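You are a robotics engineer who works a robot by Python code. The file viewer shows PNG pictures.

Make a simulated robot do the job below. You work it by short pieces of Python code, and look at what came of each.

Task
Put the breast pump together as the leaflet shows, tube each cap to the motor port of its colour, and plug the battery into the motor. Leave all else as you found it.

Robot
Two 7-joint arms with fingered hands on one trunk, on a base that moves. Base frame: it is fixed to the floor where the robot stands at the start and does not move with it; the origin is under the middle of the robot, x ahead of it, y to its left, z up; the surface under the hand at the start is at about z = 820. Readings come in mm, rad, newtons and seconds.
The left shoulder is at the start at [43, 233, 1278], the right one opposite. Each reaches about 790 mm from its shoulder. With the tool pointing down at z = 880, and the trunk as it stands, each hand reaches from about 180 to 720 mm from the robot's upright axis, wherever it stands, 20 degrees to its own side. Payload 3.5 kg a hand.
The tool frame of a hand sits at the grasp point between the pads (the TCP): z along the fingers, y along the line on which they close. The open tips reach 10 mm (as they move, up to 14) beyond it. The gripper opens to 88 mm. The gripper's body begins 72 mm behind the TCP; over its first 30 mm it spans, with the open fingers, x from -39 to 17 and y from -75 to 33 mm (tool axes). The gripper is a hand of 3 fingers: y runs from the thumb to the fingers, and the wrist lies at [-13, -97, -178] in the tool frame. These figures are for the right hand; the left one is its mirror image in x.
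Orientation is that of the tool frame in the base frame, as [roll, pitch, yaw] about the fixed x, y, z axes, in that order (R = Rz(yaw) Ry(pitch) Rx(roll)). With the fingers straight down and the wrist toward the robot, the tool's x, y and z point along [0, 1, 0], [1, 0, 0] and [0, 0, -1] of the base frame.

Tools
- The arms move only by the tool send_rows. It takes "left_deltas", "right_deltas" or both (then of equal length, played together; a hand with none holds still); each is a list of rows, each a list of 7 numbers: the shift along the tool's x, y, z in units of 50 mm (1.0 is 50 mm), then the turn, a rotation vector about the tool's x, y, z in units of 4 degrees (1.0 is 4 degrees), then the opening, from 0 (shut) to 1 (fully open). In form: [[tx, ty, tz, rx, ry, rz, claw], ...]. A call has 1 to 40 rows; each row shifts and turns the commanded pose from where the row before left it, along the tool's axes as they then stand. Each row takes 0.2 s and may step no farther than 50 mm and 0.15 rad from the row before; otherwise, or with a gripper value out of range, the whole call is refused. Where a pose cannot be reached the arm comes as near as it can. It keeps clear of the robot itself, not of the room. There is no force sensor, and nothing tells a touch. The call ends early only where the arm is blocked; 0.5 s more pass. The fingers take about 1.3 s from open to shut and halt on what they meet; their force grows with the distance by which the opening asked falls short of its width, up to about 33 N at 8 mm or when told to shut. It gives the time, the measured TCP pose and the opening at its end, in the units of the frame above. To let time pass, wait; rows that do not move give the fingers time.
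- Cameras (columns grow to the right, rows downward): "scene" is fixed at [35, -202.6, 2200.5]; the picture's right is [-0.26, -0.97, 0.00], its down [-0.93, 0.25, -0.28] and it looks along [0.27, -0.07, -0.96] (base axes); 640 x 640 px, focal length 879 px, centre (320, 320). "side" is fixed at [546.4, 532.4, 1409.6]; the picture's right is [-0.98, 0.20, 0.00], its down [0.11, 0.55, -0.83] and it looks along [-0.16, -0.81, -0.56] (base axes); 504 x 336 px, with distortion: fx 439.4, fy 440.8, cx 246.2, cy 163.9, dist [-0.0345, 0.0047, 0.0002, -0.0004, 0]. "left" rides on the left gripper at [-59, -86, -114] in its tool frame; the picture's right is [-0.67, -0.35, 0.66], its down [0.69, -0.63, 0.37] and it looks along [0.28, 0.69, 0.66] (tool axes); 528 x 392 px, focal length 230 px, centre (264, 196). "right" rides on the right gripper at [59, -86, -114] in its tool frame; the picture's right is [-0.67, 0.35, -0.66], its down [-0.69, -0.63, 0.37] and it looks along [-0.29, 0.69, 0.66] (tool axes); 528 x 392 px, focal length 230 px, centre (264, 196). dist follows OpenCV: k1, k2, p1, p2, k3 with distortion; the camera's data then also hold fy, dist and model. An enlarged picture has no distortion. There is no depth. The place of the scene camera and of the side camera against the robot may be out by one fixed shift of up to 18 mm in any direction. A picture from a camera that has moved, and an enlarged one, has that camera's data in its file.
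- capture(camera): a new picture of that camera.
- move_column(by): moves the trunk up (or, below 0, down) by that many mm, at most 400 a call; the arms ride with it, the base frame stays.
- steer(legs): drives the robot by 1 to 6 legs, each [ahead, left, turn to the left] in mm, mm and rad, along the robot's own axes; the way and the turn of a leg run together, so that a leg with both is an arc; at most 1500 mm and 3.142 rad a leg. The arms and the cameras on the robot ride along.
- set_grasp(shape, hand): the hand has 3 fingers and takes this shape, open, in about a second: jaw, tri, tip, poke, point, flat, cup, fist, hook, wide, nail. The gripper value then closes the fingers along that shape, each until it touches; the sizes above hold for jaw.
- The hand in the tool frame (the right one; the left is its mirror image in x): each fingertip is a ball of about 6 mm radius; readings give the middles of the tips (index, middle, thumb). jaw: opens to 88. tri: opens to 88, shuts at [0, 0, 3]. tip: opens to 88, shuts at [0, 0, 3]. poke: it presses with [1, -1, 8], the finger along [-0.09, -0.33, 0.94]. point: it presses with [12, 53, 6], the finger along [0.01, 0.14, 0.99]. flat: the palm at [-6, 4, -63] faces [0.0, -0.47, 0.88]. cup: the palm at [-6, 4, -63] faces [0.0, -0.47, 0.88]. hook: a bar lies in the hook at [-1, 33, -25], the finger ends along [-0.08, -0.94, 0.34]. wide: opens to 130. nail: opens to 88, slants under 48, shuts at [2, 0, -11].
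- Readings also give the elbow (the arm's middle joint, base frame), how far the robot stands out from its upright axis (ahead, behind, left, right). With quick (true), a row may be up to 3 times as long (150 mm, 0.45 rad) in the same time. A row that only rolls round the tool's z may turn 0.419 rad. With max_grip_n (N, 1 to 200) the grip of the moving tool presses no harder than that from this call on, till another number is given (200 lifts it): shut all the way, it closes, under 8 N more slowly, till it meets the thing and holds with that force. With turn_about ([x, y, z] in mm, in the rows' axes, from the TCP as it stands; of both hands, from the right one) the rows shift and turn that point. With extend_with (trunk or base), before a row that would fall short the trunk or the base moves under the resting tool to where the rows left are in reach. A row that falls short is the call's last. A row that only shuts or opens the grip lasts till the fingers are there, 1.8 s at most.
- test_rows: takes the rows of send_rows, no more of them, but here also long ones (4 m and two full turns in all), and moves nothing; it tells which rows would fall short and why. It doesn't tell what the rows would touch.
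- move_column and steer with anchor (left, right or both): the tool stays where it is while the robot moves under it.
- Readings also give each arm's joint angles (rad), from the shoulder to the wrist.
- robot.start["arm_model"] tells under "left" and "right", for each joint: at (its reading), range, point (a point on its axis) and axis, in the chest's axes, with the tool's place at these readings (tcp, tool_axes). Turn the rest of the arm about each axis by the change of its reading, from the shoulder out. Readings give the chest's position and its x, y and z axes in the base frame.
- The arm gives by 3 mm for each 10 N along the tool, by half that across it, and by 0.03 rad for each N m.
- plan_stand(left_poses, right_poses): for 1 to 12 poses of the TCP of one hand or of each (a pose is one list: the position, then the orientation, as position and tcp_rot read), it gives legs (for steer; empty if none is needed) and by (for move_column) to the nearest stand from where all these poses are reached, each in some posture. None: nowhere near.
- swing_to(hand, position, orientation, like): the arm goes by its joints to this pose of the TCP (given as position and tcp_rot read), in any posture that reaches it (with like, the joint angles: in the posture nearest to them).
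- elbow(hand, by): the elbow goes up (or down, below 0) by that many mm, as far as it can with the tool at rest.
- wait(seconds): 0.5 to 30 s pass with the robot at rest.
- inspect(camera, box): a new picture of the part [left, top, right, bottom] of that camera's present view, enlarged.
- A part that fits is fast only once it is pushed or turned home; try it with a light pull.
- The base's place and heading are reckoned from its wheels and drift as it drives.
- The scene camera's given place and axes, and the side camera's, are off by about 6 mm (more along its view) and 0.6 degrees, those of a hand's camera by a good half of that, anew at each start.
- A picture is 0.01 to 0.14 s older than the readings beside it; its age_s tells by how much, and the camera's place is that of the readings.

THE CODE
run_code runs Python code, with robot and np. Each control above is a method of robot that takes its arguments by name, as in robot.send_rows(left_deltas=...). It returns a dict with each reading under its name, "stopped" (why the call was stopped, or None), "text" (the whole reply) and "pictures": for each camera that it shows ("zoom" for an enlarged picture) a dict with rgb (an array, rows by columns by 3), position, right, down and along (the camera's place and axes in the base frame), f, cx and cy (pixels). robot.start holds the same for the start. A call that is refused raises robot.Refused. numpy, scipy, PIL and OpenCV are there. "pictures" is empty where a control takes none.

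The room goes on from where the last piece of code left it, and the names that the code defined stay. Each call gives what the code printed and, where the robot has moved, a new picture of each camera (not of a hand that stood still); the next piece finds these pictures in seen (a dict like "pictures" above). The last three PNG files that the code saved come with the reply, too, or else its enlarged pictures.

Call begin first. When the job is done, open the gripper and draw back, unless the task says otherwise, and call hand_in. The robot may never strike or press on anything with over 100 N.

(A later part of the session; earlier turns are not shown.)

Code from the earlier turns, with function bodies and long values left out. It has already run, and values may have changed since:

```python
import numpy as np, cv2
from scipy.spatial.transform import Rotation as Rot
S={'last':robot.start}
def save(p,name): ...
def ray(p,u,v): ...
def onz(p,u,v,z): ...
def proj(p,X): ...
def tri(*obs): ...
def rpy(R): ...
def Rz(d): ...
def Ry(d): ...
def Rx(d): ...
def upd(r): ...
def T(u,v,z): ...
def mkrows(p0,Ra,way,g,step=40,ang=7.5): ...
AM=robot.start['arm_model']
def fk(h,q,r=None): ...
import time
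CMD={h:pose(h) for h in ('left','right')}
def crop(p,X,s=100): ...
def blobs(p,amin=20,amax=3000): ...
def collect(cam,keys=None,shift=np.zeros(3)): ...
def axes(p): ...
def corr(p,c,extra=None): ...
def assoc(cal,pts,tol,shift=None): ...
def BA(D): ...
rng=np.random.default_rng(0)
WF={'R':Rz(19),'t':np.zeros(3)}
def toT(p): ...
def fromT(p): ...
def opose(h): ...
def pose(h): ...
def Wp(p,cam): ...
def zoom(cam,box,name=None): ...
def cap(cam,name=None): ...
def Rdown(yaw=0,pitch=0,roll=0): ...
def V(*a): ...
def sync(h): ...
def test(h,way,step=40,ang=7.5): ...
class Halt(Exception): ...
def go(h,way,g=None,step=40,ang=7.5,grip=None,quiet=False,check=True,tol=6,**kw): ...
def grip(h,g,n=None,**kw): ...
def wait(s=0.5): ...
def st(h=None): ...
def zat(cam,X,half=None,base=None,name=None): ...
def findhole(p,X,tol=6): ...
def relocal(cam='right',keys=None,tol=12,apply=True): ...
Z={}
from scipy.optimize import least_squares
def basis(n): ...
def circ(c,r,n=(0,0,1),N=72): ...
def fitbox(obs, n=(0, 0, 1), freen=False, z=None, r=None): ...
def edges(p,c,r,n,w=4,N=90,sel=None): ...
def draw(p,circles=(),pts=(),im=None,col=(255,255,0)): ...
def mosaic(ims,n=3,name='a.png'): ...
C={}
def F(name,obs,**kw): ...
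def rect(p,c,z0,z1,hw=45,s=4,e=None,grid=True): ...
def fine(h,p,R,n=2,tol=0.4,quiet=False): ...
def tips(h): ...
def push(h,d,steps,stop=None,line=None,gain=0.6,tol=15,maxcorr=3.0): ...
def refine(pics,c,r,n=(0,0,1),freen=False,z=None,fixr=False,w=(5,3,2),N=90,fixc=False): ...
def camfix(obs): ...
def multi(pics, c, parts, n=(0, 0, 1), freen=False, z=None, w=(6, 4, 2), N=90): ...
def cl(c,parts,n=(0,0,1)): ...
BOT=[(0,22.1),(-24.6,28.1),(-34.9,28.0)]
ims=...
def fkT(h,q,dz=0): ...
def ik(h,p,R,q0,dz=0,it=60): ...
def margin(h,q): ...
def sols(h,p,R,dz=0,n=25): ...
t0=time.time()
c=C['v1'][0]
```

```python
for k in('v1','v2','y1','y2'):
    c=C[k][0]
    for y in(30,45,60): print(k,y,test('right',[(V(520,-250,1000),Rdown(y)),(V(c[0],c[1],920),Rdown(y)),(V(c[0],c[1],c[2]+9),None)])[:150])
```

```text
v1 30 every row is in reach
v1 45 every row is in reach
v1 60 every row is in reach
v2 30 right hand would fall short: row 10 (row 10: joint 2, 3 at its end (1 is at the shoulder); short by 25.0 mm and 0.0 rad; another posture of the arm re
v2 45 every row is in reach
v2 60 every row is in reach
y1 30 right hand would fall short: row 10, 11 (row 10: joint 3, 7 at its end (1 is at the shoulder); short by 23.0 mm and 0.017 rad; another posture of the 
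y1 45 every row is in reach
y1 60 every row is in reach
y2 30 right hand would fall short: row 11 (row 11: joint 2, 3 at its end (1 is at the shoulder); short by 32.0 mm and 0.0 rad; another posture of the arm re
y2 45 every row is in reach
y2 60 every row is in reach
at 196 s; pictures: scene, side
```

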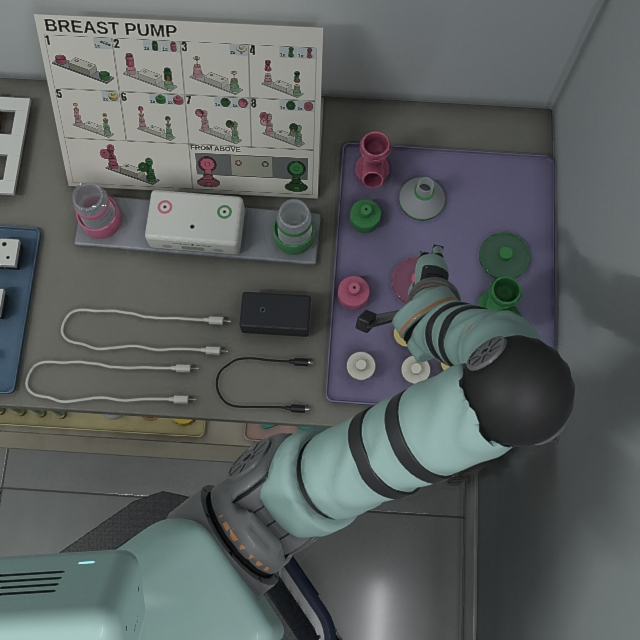

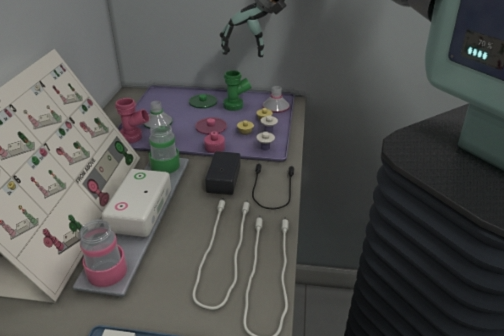

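```python
c=C['v1'][0]; R=Rdown(50)
go('right',[(V(520,-250,1000),R),(V(c[0],c[1],920),R)],g=0.42)
fine('right',V(c[0],c[1],890),R,n=1)
def look(c,parts,cams=('right','side'),half=None,z=None,n=(0,0,1),freen=False,w=(10,6,3,2),name='a.png',each=True,extra=()):
    half=half or {}
    ps=[zat(k,np.array(c),half.get(k,{'right':55,'left':55}.get(k))) for k in cams]
    fs=[]
    if each:
        for k,p in zip(cams,ps):
            f=multi([p],c,parts,n=n,z=c[2] if z is None else z,w=w); fs.append(f); print(' ',k,f[0],'d',f[0]-c,f[2])
    else:
        f=multi(ps,c,parts,n=n,z=z,freen=freen,w=w); fs=[f]*len(ps); print(' ',f[0],'d',f[0]-c,'n',f[1].round(3),f[2])
    mosaic([draw(p,cl(f[0],parts,f[1])+list(extra)) for p,f in zip(ps,fs)],3,name)
    return fs,ps
fs,ps=look(c,[(0,22.25)])
```

```text
Traceback (most recent call last):
  File "code51", line 3, in <module>
    go('right',[(V(520,-250,1000),R),(V(c[0],c[1],920),R)],g=0.42)
    ~~^^^^^^^^^^^^^^^^^^^^^^^^^^^^^^^^^^^^^^^^^^^^^^^^^^^^^^^^^^^^
Halt: right hand would fall short: row 12 (row 12: joint 3 at its end (1 is at the shoulder); short by 17.0 mm and 0.0 rad; another posture of the arm reaches the last pose; with extend_with the robot looks for a place from which the rows are in reach)
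at 196 s; pictures: scene, side
```

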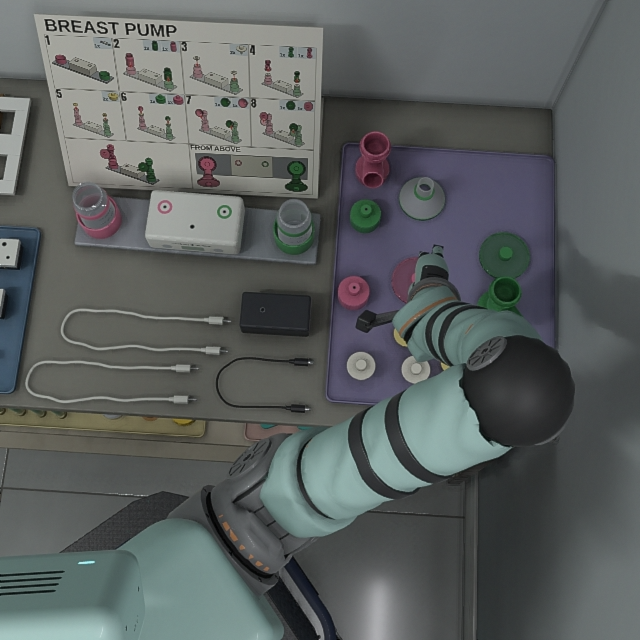

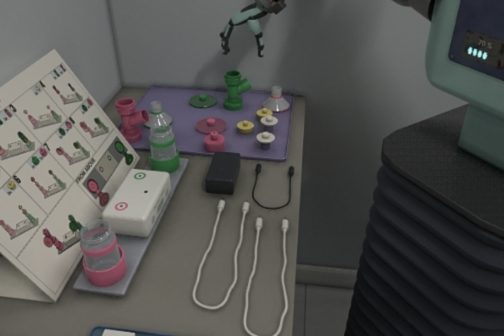

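```python
def look(c,parts,cams=('right','side'),half=None,z=None,n=(0,0,1),freen=False,w=(10,6,3,2),name='a.png',each=True,extra=()):
    half=half or {}; c=np.array(c,float)
    ps=[zat(k,c,half.get(k,{'right':55,'left':55}.get(k))) for k in cams]
    fs=[]
    if each:
        for k,p in zip(cams,ps):
            f=multi([p],c,parts,n=n,z=c[2] if z is None else z,w=w); fs.append(f); print(' ',k,f[0],'d',f[0]-c,f[2])
    else:
        f=multi(ps,c,parts,n=n,z=z,freen=freen,w=w); fs=[f]*len(ps); print(' ',f[0],'d',f[0]-c,'n',f[1].round(3),f[2])
    mosaic([draw(p,cl(f[0],parts,f[1])+list(extra)) for p,f in zip(ps,fs)],3 if sum(p['rgb'].shape[1] for p in ps)<1700 else 2,name)
    return fs,ps
def elbow(h,by):
    r=upd(robot.elbow(hand=h,by=by)); sync(h); st(h)
go('right',[(V(520,-250,1000),R)],g=0.42); st('right')
z=toT(S['last']['right_elbow'])[2]
elbow('right',float(np.clip(1310-z,-200,-10)))
print(test('right',[(V(c[0],c[1],920),R),(V(c[0],c[1],864),R)]))
```

```text
right [ 520.57 -249.58  999.6 ] err [ 0.57  0.42 -0.4 ] rot [ 0.27 -0.    0.12] w 37.0 elb [ 268. -400. 1374.]
right [ 520.57 -249.58  999.6 ] x [-0.77  0.64  0.  ] y [0.64 0.77 0.  ] z [ 0.  0. -1.] w 37.0 J [ 1.26  2.33 -2.07  2.02 -0.58  0.37  1.82] el [ 268. -400. 1374.]
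right [ 519.94 -249.27  999.5 ] x [-0.77  0.64  0.  ] y [0.64 0.77 0.  ] z [-0.  0. -1.] w 37.1 J [ 1.78  2.5  -2.33  2.   -1.31  0.62  2.25] el [ 229. -423. 1310.]
every row is in reach
at 199 s; pictures: scene, right, side
```

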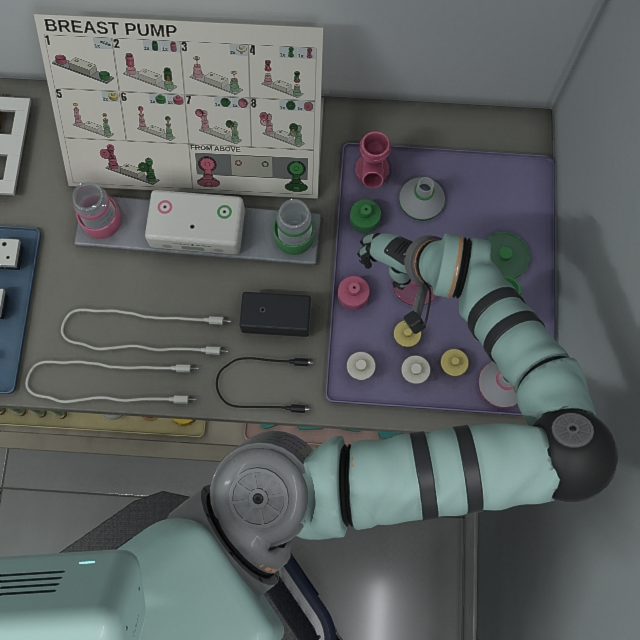

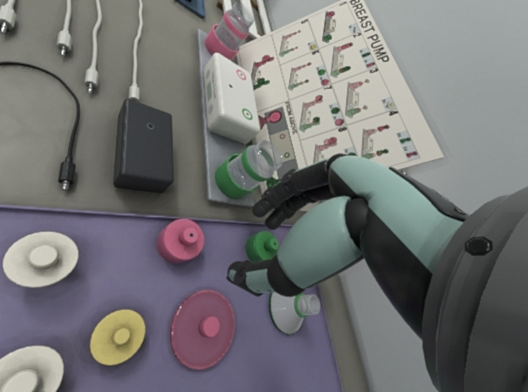

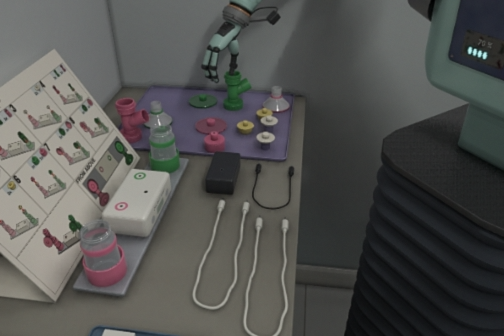

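```python
go('right',(V(c[0],c[1],920),R))
fine('right',V(c[0],c[1],885),R,n=1); st('right')
fs,ps=look(c,[(0,22.25)])
```

```text
right [ 418.33 -232.29  917.5 ] err [ 1.46 -1.23 -2.5 ] rot [-0.   -0.15  0.23] w 37.1 elb [ 314. -381. 1372.]
fine right [ 415.95 -231.53  886.  ] err [-0.92 -0.47  1.  ] rot [-0.08 -0.15 -0.28] elb [ 347. -370. 1348.]
right [ 415.95 -231.53  886.  ] x [-0.76  0.65 -0.  ] y [0.65 0.76 0.  ] z [ 0. -0. -1.] w 37.1 J [ 0.89  1.99 -2.28  2.18  1.61  0.56 -0.57] el [ 347. -370. 1348.]
  right [ 416.74 -228.78  854.65] d [-0.12  2.29  0.  ] (41, 46)
  side [ 416.76 -230.8   854.65] d [-0.11  0.26  0.  ] (57, 63)
at 203 s; pictures: scene, right, side, a.png
```

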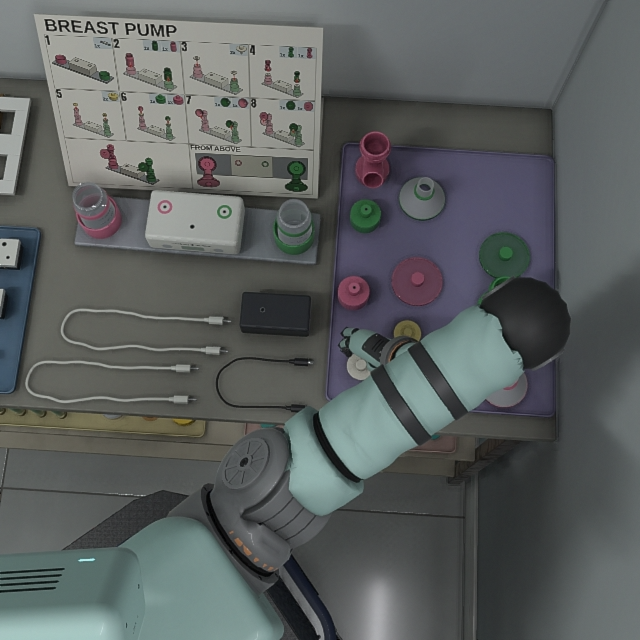

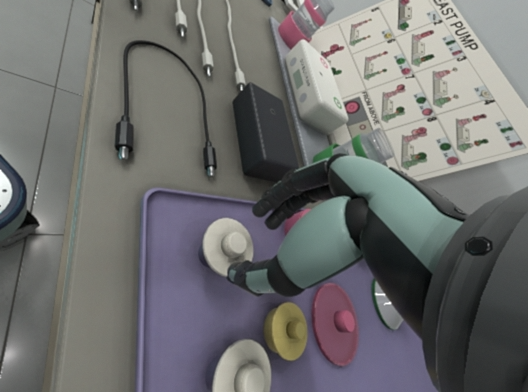

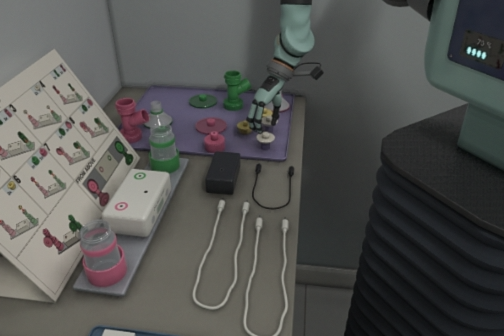

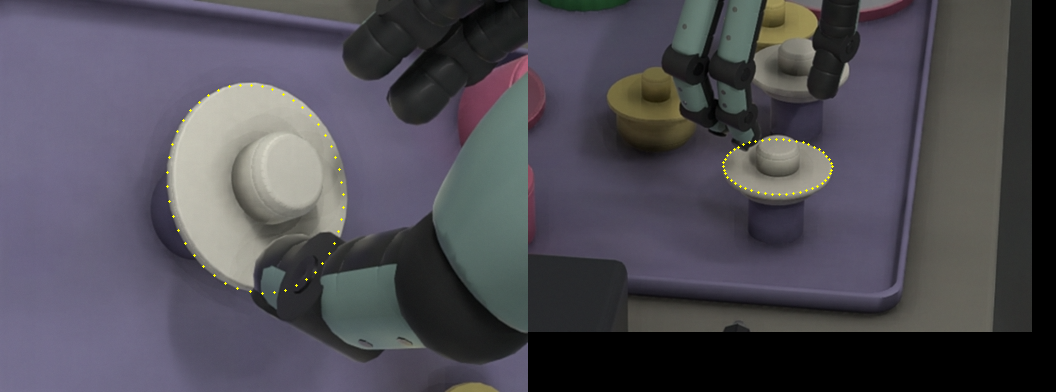

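```python
def drawtips(p,h,im=None):
    im=p['rgb'].copy() if im is None else im
    pm,R=pose(h)
    for t in tips(h):
        X=pm+R@t; n=X-p['position']; im=draw(p,[(X,6,n/np.linalg.norm(n))],im=im,col=(0,255,255))
    return im
pm,R=pose('right')
a=zat('right',pm+R@V(0,20,3),33); a2=zat('right',pm+R@V(0,-22,3),33); d=zat('side',pm); s=zat('scene',pm)
mosaic([drawtips(x,'right') for x in(a,a2,d)],3)
```

```text
at 203 s; pictures: a.png
```

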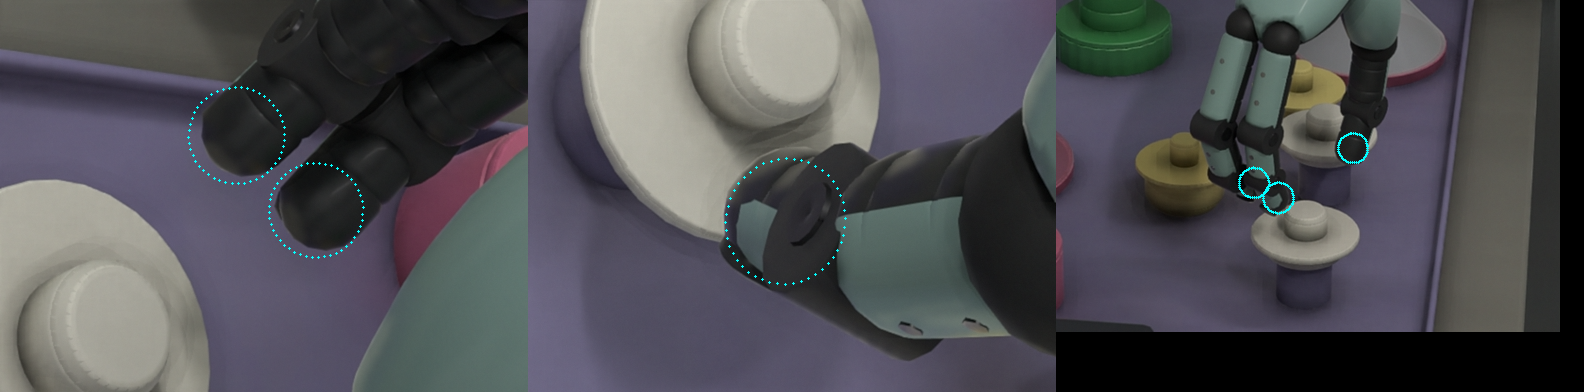

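```python
R=Rdown(50); t=V(416.7,-229.5,865)
sync('right'); go('right',(t+V(0,0,8),R),step=8,quiet=True); fine('right',t,R,n=1)
for g in (0.3,0.22,0.12):
    r=grip('right',g,6,quiet=True); print(g,r['right_width'],tips('right').tolist())
p,R=pose('right'); HV=R.T@(V(t[0],t[1],854.65)-p); print(HV)
go('right',(CMD['right'][0]+V(0,0,40),None),step=6); print(S['last']['right_width'],tips('right').tolist())
p,R=pose('right')
fs,ps=look(p+R@HV,[(0,22.25)],each=False,freen=True)
```

```text
fine right [ 417.39 -230.5   864.7 ] err [ 0.69 -1.   -0.3 ] rot [-0.11  0.01  0.18] elb [ 367. -362. 1326.]
0.3 25.8 [[6.4, 18.7, 2.4], [-7.0, 19.2, 2.6], [-0.4, -20.4, 2.7]]
0.22 19.9 [[6.5, 14.7, 3.6], [-7.4, 16.0, 3.0], [-0.1, -15.4, 1.5]]
0.12 16.1 [[8.2, 11.6, 3.4], [-6.4, 12.7, 2.7], [0.9, -12.5, 1.2]]
[ 0.1  -0.77 10.75]
right [ 417.76 -229.42  905.7 ] err [0.37 1.08 1.  ] rot [0. 0. 0.] w 14.7 elb [ 335. -374. 1365.]
14.7 [[6.9, 12.9, 3.0], [-6.4, 12.7, 2.7], [0.9, -12.5, 1.2]]
  [ 417.58 -228.36  895.5 ] d [0.4  1.6  0.55] n [ 0.05 -0.08  1.  ] (71, 93)
at 209 s; pictures: scene, right, side, a.png
```

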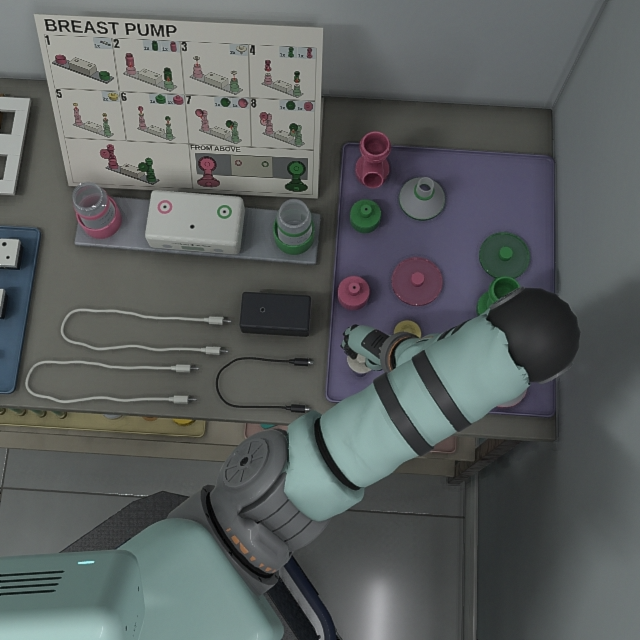

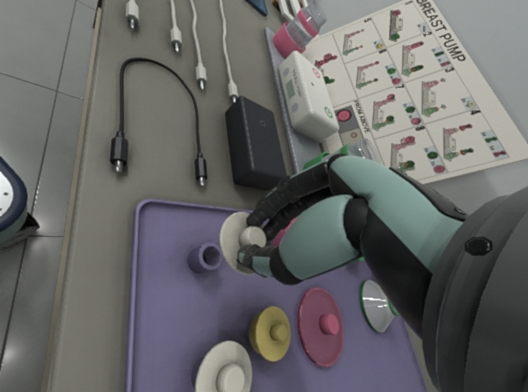

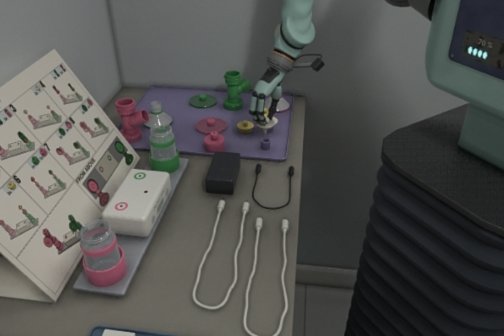

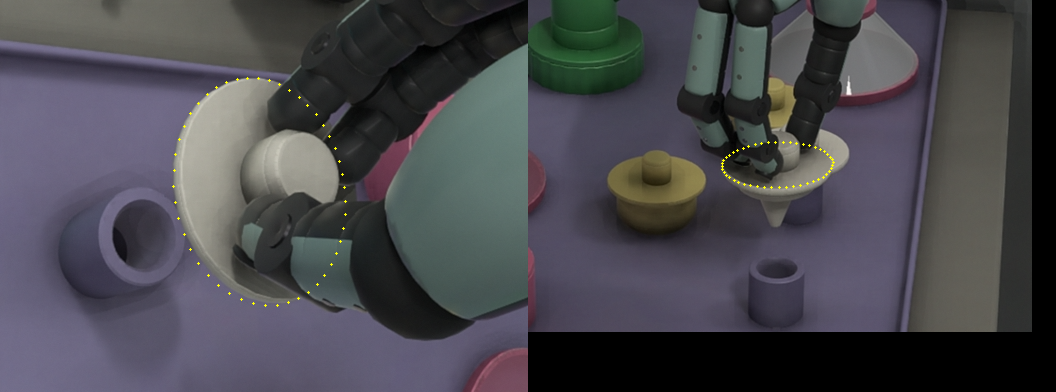

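```python
def align(a,b):
    a=a/np.linalg.norm(a); b=np.array(b,float); b=b/np.linalg.norm(b); v=np.cross(a,b); s=np.linalg.norm(v)
    return np.eye(3) if s<1e-9 else Rot.from_rotvec(v/s*np.arctan2(s,a@b)).as_matrix()
H={}
def sethold(h,c,n):
    p,R=pose(h); H[h]=(R.T@(c-p),R.T@n); print('in hand',H[h][0],H[h][1].round(3))
def held(h):
    p,R=pose(h); return p+R@H[h][0],R@H[h][1]
def holdpose(h,c,n,Rb):
    R=align(Rb@H[h][1],n)@Rb; return np.array(c,float)-R@H[h][0],R
sethold('right',*fs[0][:2])
pB=C['pB'][0]; gB=C['gB'][0]
go('right',[(V(470,-200,1000),Rdown(50)),(V(600,100,1010),Rdown(45))])
w=holdpose('right',pB+V(0,0,50),(0,0,1),Rdown(45)); go('right',w)
fine('right',*holdpose('right',pB+V(0,0,32),(0,0,1),Rdown(45)),n=1)
c,n=held('right')
fs,ps=look(c,[(0,22.25)],n=n,each=False,freen=True,extra=cl(pB,BOT),half={'side':34})
print([multi([p],pB,BOT,z=pB[2]) for p in ps])
```

```text
in hand [ 0.83  0.71 10.2 ] [-0.09 -0.03 -1.  ]
right [ 601.75  101.96 1011.9 ] err [1.75 1.96 1.9 ] rot [ 0.31  0.18 -0.15] w 14.7 elb [ 465. -219. 1327.]
right [647.52 210.61 993.2 ] err [ 3.66 -2.05  2.41] rot [ 0.5   0.08 -0.08] w 14.7 elb [ 483.  -98. 1295.]
fine right [643.05 213.71 973.2 ] err [-0.81  1.06  0.41] rot [-0.11  0.12 -0.06] elb [ 484.  -93. 1282.]
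  [645.56 213.82 960.74] d [ 2.15 -0.12 -2.21] n [-0.14  0.08  0.99] (75, 105)
[(array([642.7 , 212.46, 930.54]), array([0., 0., 1.]), (122, 159)), (array([644.2 , 213.1 , 930.54]), array([0., 0., 1.]), (101, 126))]
at 215 s; pictures: scene, right, side, a.png
```

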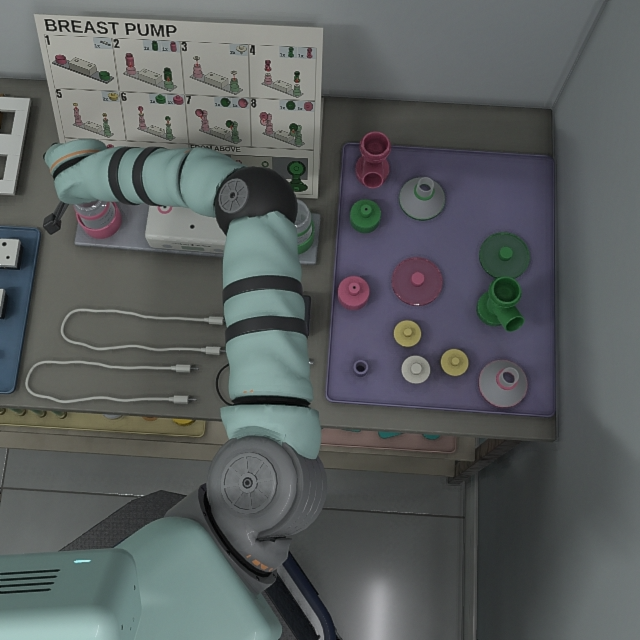

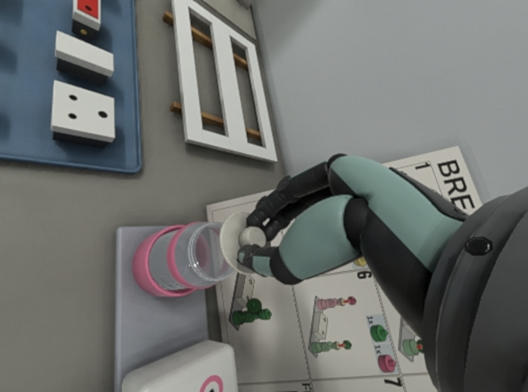

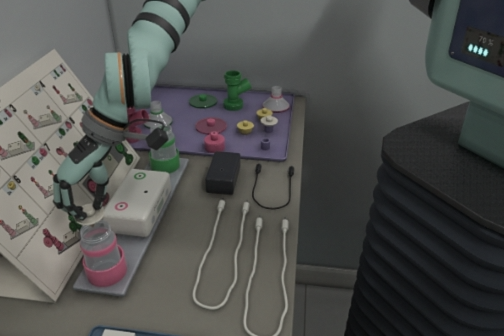

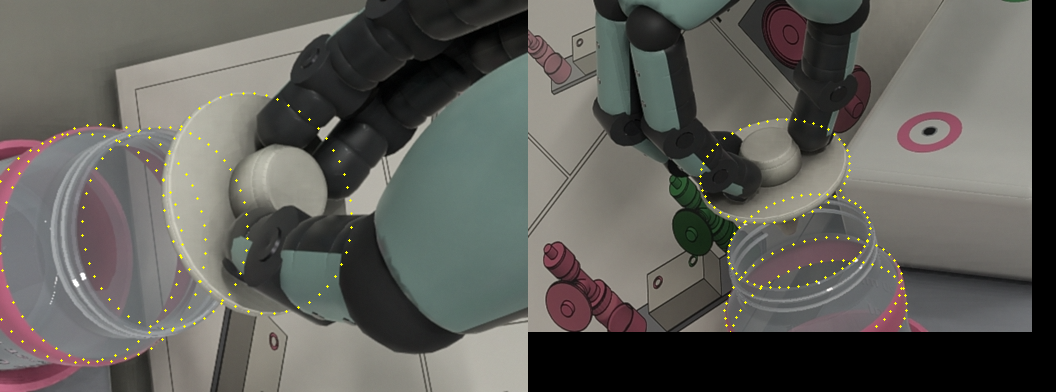

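```python
H['right']=(V(0.5,0.3,10.5),V(0,0,-1))
fine('right',*holdpose('right',pB+V(-0.5,0,14),(0,0,1),Rdown(45)),n=2)
c,n=held('right')
fs,ps=look(c,[(0,22.25)],extra=cl(pB,BOT),half={'side':30},w=(8,5,3,2))
print([multi([p],pB,BOT,z=pB[2]) for p in ps])
print(multi(ps,c,[(0,22.25)]))
```

```text
fine right [644.45 212.72 956.2 ] err [0.58 0.39 1.16] rot [-0.23 -0.1  -0.04] elb [ 482.  -98. 1268.]
  right [644.01 214.29 945.7 ] d [-0.32  1.05  0.  ] (18, 33)
  side [645.67 215.37 945.7 ] d [1.34 2.12 0.  ] (40, 58)
[(array([643.34, 211.89, 930.54]), array([0., 0., 1.]), (110, 145)), (array([644.18, 212.97, 930.54]), array([0., 0., 1.]), (96, 131))]
(array([645.6 , 214.2 , 944.37]), array([0., 0., 1.]), (58, 84))
at 217 s; pictures: scene, right, side, a.png
```

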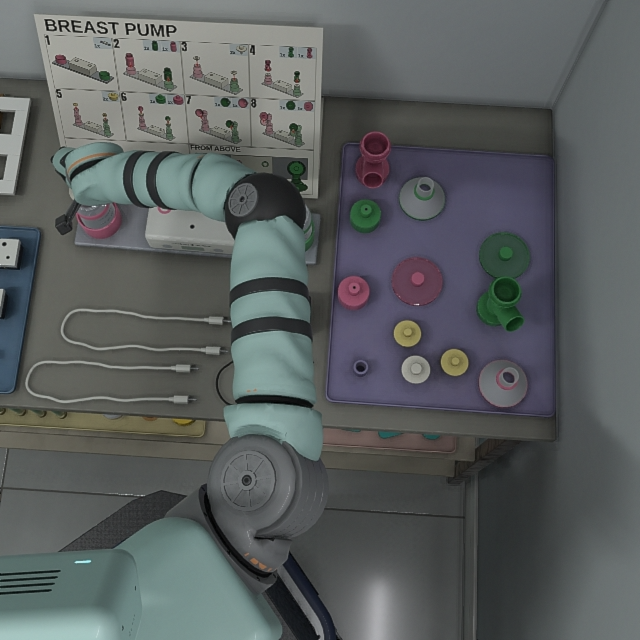

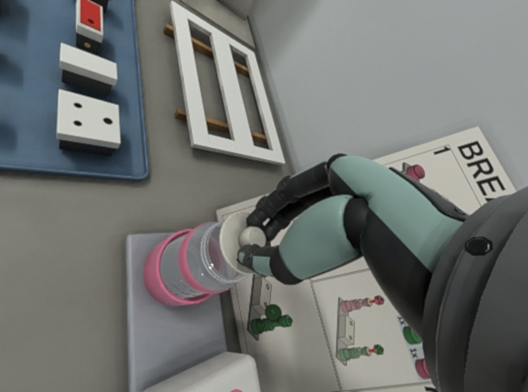

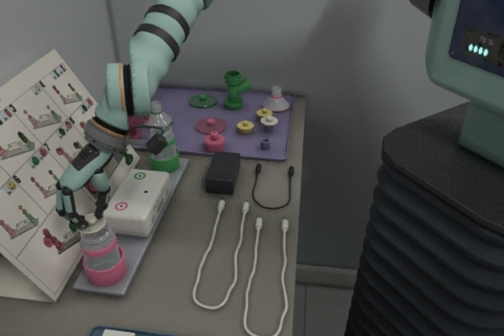

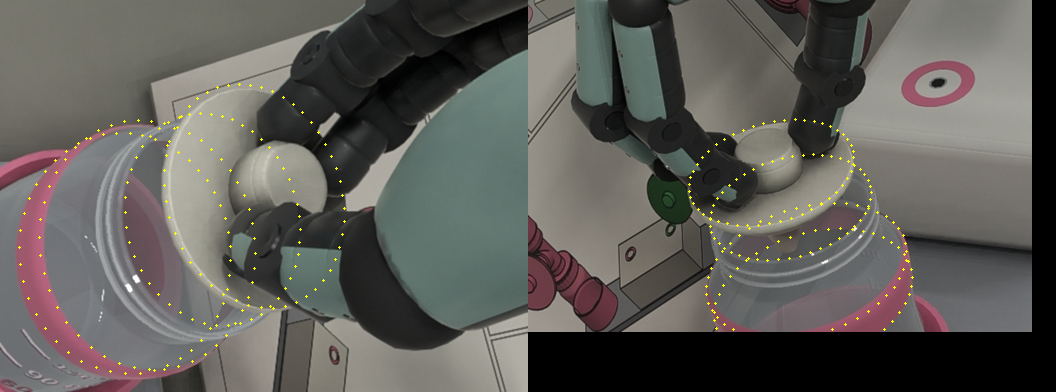

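```python
L=pose('right')[0]+V(-1.5,-1.5,0)
go('right',(CMD['right'][0]+V(-1.5,-1.5,-3),None),check=False)
push('right',(0,0,-1),[3,2,2,2,1.5,1.5],stop=2.5,line=L,gain=0.3)
c,n=held('right')
fs,ps=look(c,[(0,22.25)],extra=cl(pB,BOT),half={'side':30},w=(8,5,3,2),each=False)
```

```text
right [643.53 211.13 951.8 ] err [ 0.57 -0.09 -1.4 ] rot [0. 0. 0.] w 14.7 elb [ 482. -101. 1267.]
meas [642.03 211.77 949.  ] lag -1.2 side [-0.92  0.55  0.  ] rot [0. 0. 0.] w 14.7 tipz [3.  2.7 1.2]
meas [642.58 211.11 946.  ] lag -2.2 side [-0.38 -0.11  0.  ] rot [0. 0. 0.] w 14.7 tipz [3.  2.7 1.2]
meas [642.36 210.51 944.1 ] lag -2.1 side [-0.59 -0.71  0.  ] rot [0. 0. 0.] w 14.7 tipz [3.  2.7 1.2]
meas [642.62 212.82 943.2 ] lag -1.0 side [-0.34  1.6   0.  ] rot [0. 0. 0.] w 14.7 tipz [3.  3.3 1.2]
meas [642.95 211.88 942.7 ] lag 0.0 side [-0.01  0.66  0.  ] rot [ 0.08 -0.08  0.  ] w 14.9 tipz [2.5 3.3 1.2]
meas [643.14 211.94 942.6 ] lag 1.4 side [0.18 0.72 0.  ] rot [ 0.08 -0.08  0.  ] w 14.9 tipz [2.5 3.3 1.2]
  [645.59 213.32 930.23] d [ 2.56  0.84 -1.86] n [0. 0. 1.] (83, 112)
at 220 s; pictures: scene, right, side, a.png
```

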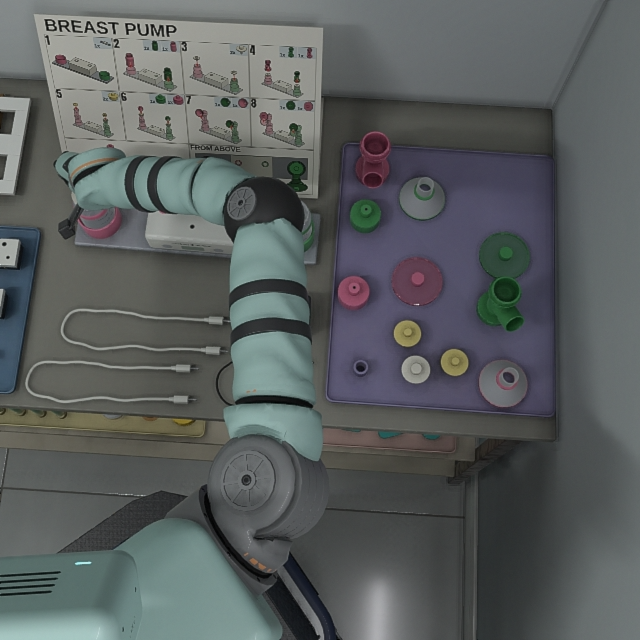

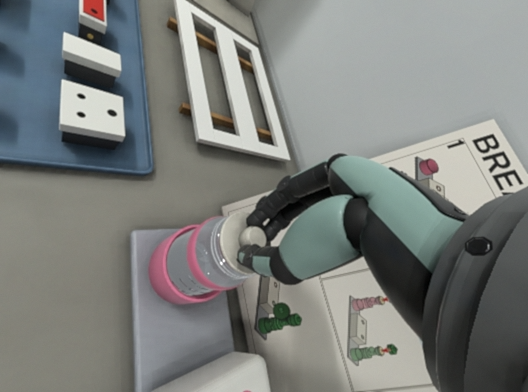

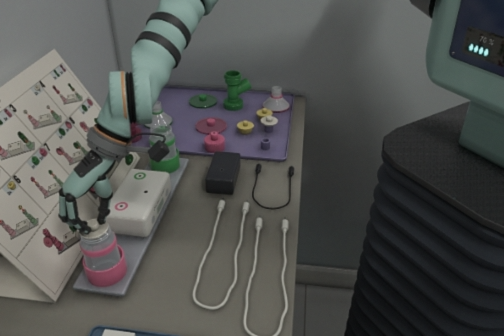

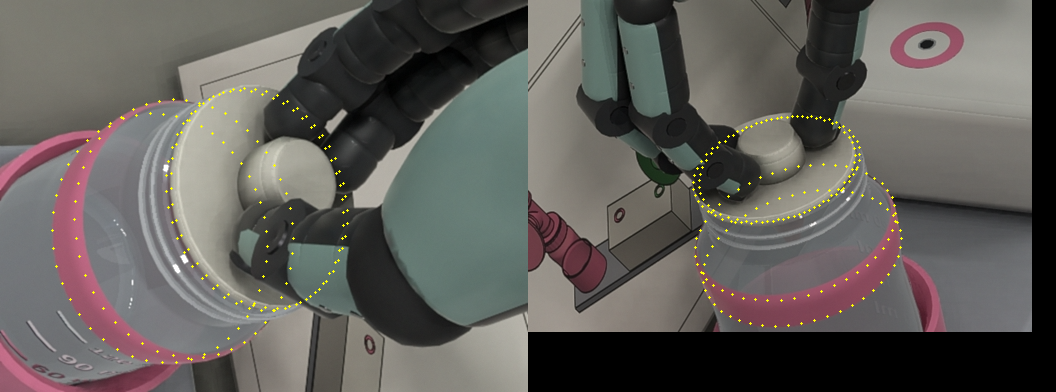

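```python
push('right',(0,0,-1),[2],stop=6)
wait(0.5)
push('right',(0,0,1),[5,3,3])
c,n=held('right')
fs,ps=look(c,[(0,22.25)],extra=cl(pB,BOT),half={'side':30},w=(8,5,3,2),each=False)
```

```text
meas [642.31 212.19 942.4 ] lag 3.2 side [-1.14  1.54  0.  ] rot [ 0.08 -0.08  0.  ] w 15.1 tipz [2.5 3.3 1.2]
meas [642.88 212.38 943.  ] lag 1.2 side [-0.58  1.74  0.  ] rot [0.   0.08 0.06] w 15.2 tipz [3.  1.8 1.7]
meas [643.78 211.32 945.7 ] lag 1.5 side [0.32 0.67 0.  ] rot [ 0.08 -0.    0.06] w 15.2 tipz [3.  1.8 1.7]
meas [642.96 211.25 948.1 ] lag 2.1 side [-0.5  0.6  0. ] rot [ 0.25 -0.17 -0.06] w 15.6 tipz [3.  1.8 1.7]
  [645.67 212.81 937.03] d [ 2.81  1.   -0.57] n [0. 0. 1.] (54, 96)
at 223 s; pictures: scene, right, side, a.png
```

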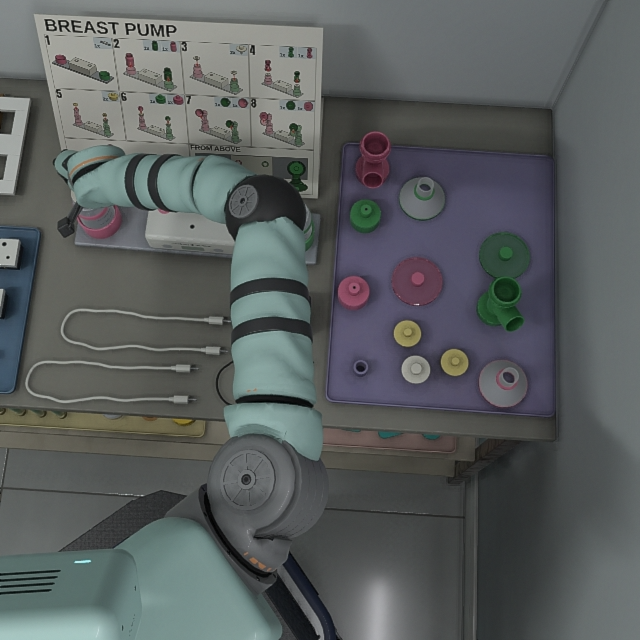

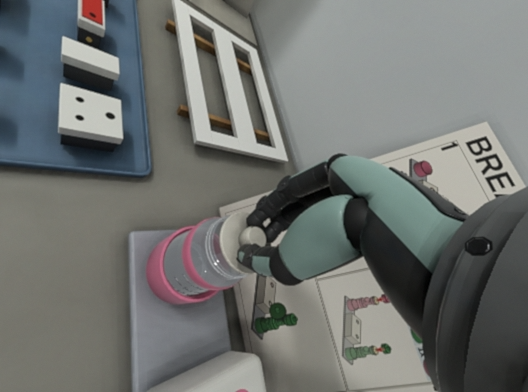

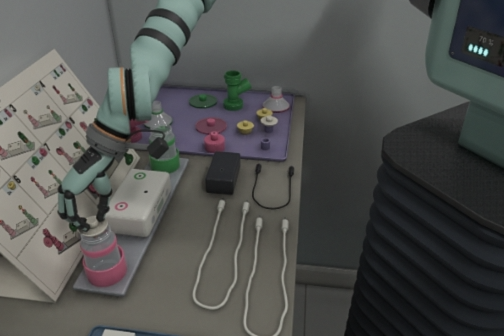

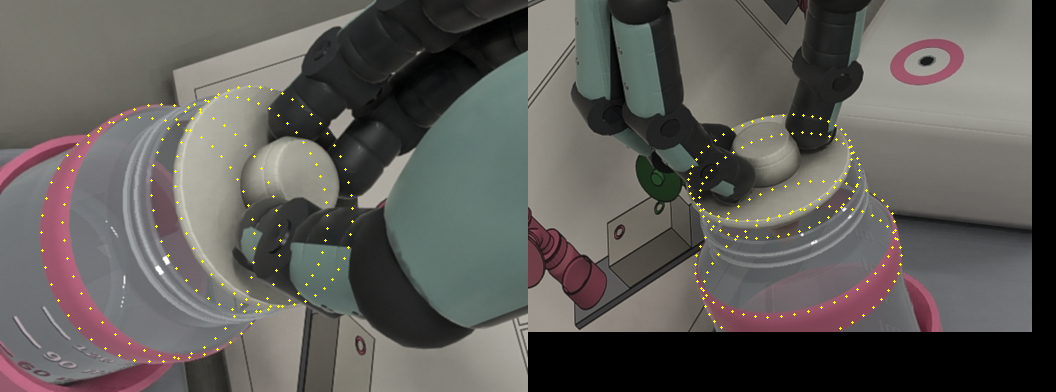

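```python
push('right',(0,0,-1),[4,2,1.5],stop=0.5,line=L+V(-0.5,-0.3,0),gain=0.3)
grip('right',0.3,quiet=True); grip('right',0.42,quiet=True)
go('right',(CMD['right'][0]+V(0,0,60),None),step=15)
c=C['v2'][0]; R=Rdown(50)
go('right',[(V(560,-100,1020),R),(V(470,-290,980),R),(V(c[0],c[1],920),R)])
VAL=[(0,22.25)]
fs,ps=look(pB+V(0,0,2),VAL,cams=('scene','side'),each=False,freen=True,w=(6,4,2),extra=cl(pB,BOT[1:]))
print(multi(ps,pB,BOT[1:]))
```

```text
meas [643.51 212.08 944.9 ] lag -1.3 side [1.06 1.16 0.  ] rot [ 0.17 -0.09 -0.06] w 15.6 tipz [3.  1.8 1.6]
meas [642.5  211.94 943.6 ] lag -0.6 side [0.05 1.02 0.  ] rot [ 0.25 -0.17 -0.06] w 15.9 tipz [3.  1.8 1.6]
meas [642.03 211.77 943.3 ] lag 0.6 side [-0.42  0.85  0.  ] rot [ 0.25 -0.17 -0.06] w 15.8 tipz [2.4 1.8 1. ]
right [ 642.67  211.46 1000.5 ] err [-0.3   1.56 -2.2 ] rot [ 0.08  0.24 -0.11] w 36.8 elb [ 484. -114. 1296.]
right [ 415.92 -315.82  917.2 ] err [-0.42  0.71 -2.8 ] rot [0.36 0.29 0.06] w 36.8 elb [  80. -373. 1070.]
  [642.16 211.19 931.91] d [-2.07 -1.7  -0.63] n [-0.02  0.04  1.  ] (143, 166)
(array([644.2 , 213.3 , 930.33]), array([0., 0., 1.]), (83, 127))
at 234 s; pictures: scene, right, side, a.png
```

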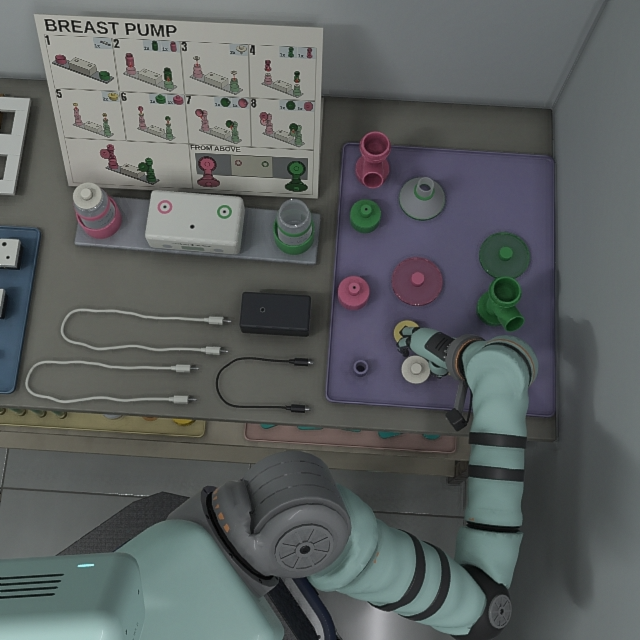

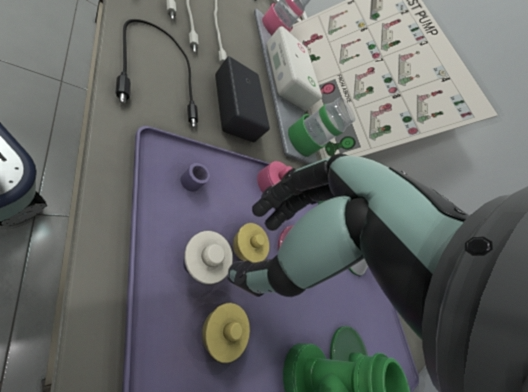

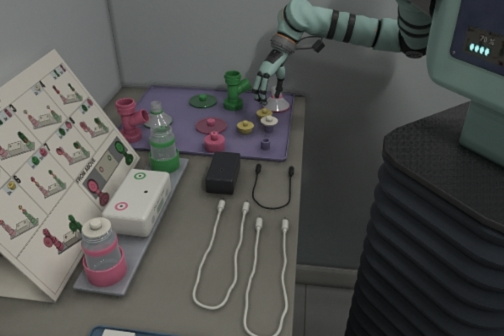

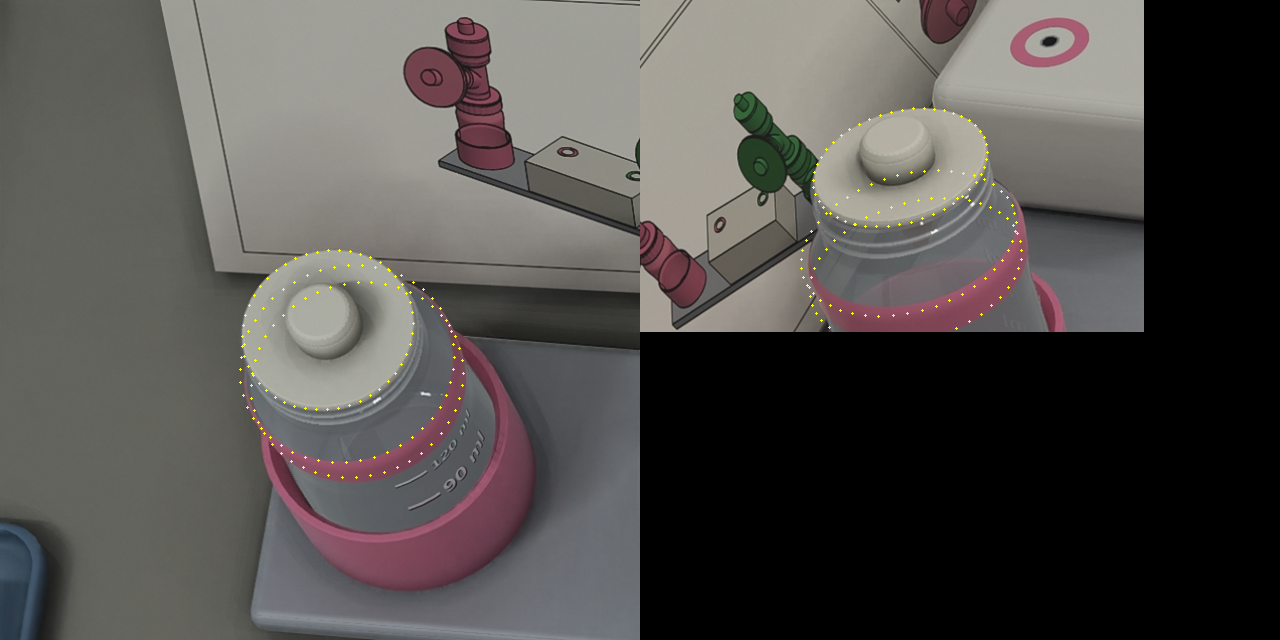

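```python
f=multi(ps,V(642.2,211.2,930.4),BOT[1:],w=(4,3,2)); print(f, multi(ps,V(642.2,211.2,932),VAL,w=(4,3,2)))
def pickknob(c,parts,zt,R,gs,n=6,lift=40,hov=21):
    fine('right',V(c[0],c[1],zt+hov),R,n=1)
    fs,ps=look(c,parts,name='b.png')
    t=0.7*fs[0][0]+0.3*np.array(c); t[2]=zt
    go('right',(t+V(0,0,8),R),step=8,quiet=True); fine('right',t,R,n=1)
    for g in gs:
        r=grip('right',g,n,quiet=True)
    print(r['right_width'],tips('right').tolist())
    p,R=pose('right'); H['right']=(V(0.3,0.3,p[2]-c[2]),V(0,0,-1))
    go('right',(CMD['right'][0]+V(0,0,lift),None),step=6); print(S['last']['right_width'],tips('right').tolist())
    return look(held('right')[0],parts,each=False)
fs,ps=pickknob(C['v2'][0],VAL,864.3,Rdown(50),(0.3,0.22,0.12))
```

```text
(array([642.82, 211.91, 930.48]), array([0., 0., 1.]), (131, 169)) (array([642.03, 210.95, 932.59]), array([0., 0., 1.]), (145, 162))
fine right [ 415.89 -316.04  885.8 ] err [-0.45  0.49  0.5 ] rot [ 0.01 -0.31  0.  ] elb [  79. -351. 1056.]
  right [ 415.53 -313.59  854.9 ] d [-0.81  2.93  0.  ] (43, 53)
  side [ 416.17 -316.28  854.9 ] d [-0.17  0.24  0.  ] (54, 62)
fine right [ 417.63 -313.74  863.5 ] err [ 1.86  0.73 -0.8 ] rot [0.12 0.2  0.  ] elb [  83. -342. 1044.]
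28.3 [[6.8, 18.9, 2.6], [-8.0, 20.5, 3.4], [0.3, -15.6, 1.4]]
right [ 415.93 -314.01  903.8 ] err [-1.7  -0.27  0.3 ] rot [-0.12  0.03  0.  ] w 12.6 elb [  81. -362. 1058.]
12.6 [[7.6, 10.6, 2.8], [-8.3, 9.5, 3.1], [0.1, -8.8, 1.0]]
  [ 412.78 -312.77  894.91] d [-3.07  0.82 -0.08] n [0. 0. 1.] (27, 43)
at 240 s; pictures: scene, right, side, b.png, a.png
```

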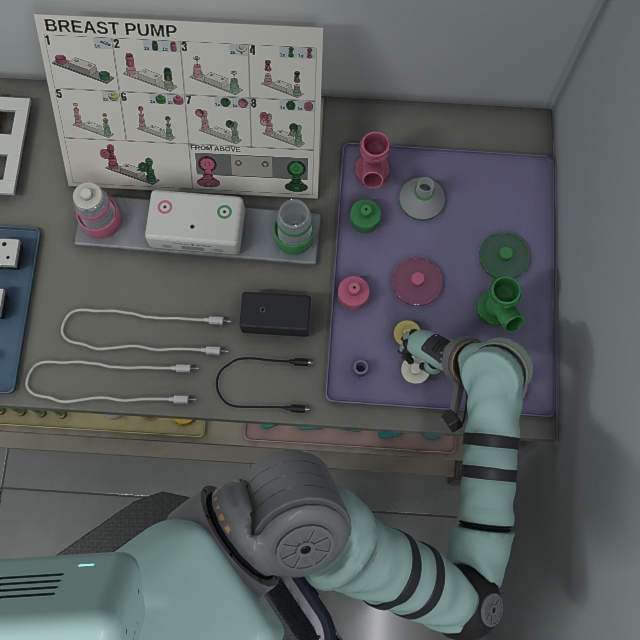

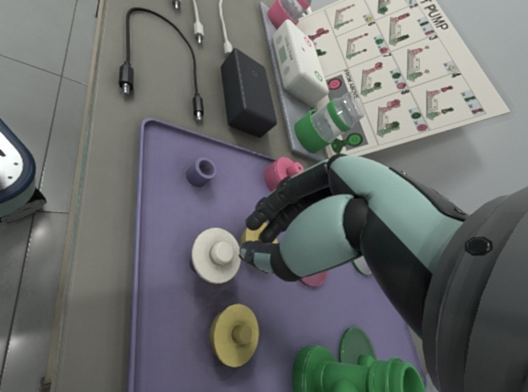

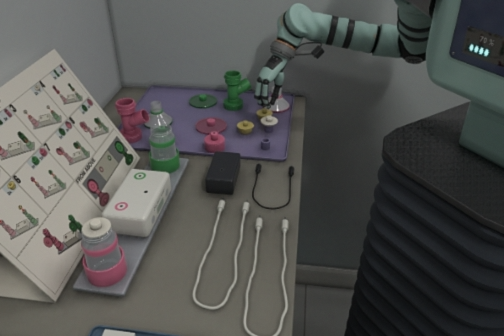

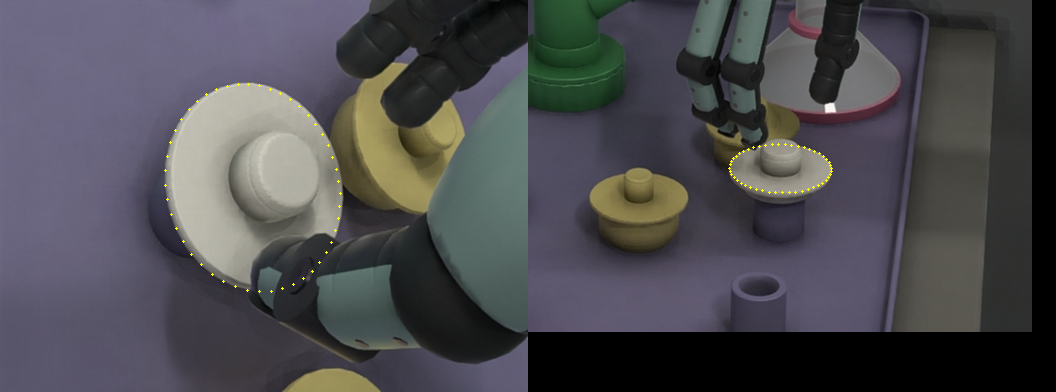

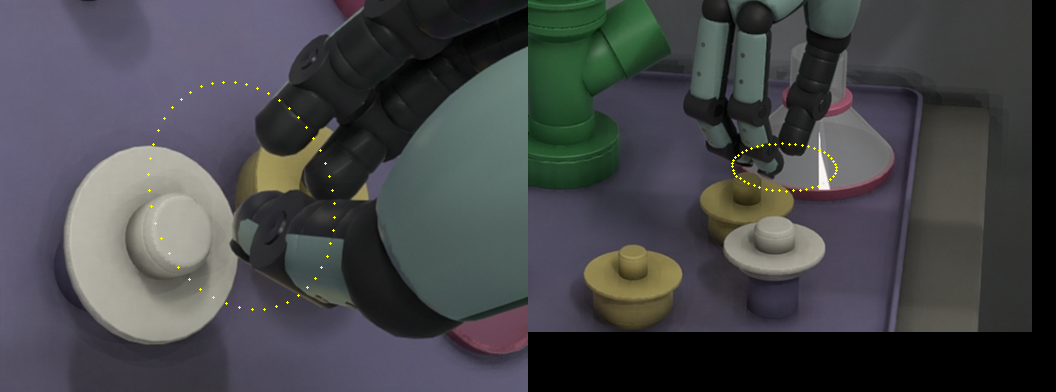

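```python
def pickknob(c,parts,zt,R,gs,wexp,n=6,lift=40,hov=21,g0=0.42):
    grip('right',g0,quiet=True)
    fine('right',V(c[0],c[1],zt+hov),R,n=1)
    fs,ps=look(c,parts,name='b.png')
    t=0.7*fs[0][0]+0.3*np.array(c); t[2]=zt
    go('right',(t+V(0,0,8),R),step=8,quiet=True); fine('right',t,R,n=1)
    if abs(pose('right')[0][2]-zt)>0.5: go('right',(CMD['right'][0]+V(0,0,zt-pose('right')[0][2]),None),check=False)
    for g in gs:
        r=grip('right',g,n,quiet=True)
    print(r['right_width'],tips('right').tolist())
    if abs(r['right_width']-wexp)>4: 
        look(c,parts); raise Halt('grip width')
    p,R=pose('right'); H['right']=(V(0.3,0.3,p[2]-c[2]),V(0,0,-1))
    go('right',(CMD['right'][0]+V(0,0,lift),None),step=6); print(S['last']['right_width'],tips('right').tolist())
    return look(held('right')[0],parts,each=False)
fs,ps=pickknob(C['v2'][0],VAL,865.0,Rdown(50),(0.3,0.22,0.12),15.5)
```

```text
fine right [ 416.14 -316.16  886.1 ] err [-0.19  0.36  0.1 ] rot [ 0.09 -0.3   0.06] elb [  78. -352. 1053.]
  right [ 416.75 -314.57  854.9 ] d [0.41 1.95 0.  ] (59, 67)
  side [ 416.16 -316.    854.9 ] d [-0.18  0.53  0.  ] (60, 64)
fine right [ 415.87 -314.46  866.1 ] err [-0.75  0.7   1.1 ] rot [ 0.05 -0.34  0.12] elb [  82. -343. 1045.]
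right [ 416.19 -314.77  864.8 ] err [ 0.32 -0.31 -0.2 ] rot [0. 0. 0.] w 37.6 elb [  82. -343. 1045.]
16.9 [[6.6, 14.2, 3.2], [-7.9, 13.8, 3.0], [0.5, -12.1, 1.8]]
right [ 416.58 -315.27  903.7 ] err [ 0.71 -0.81 -1.3 ] rot [ 0.    0.   -0.11] w 16.1 elb [  78. -358. 1061.]
16.1 [[6.6, 14.2, 3.2], [-7.9, 13.8, 3.0], [0.5, -12.1, 1.8]]
  [ 416.   -314.38  894.63] d [-0.6   0.45  1.23] n [0. 0. 1.] (75, 97)
at 250 s; pictures: scene, right, side, b.png, a.png
```

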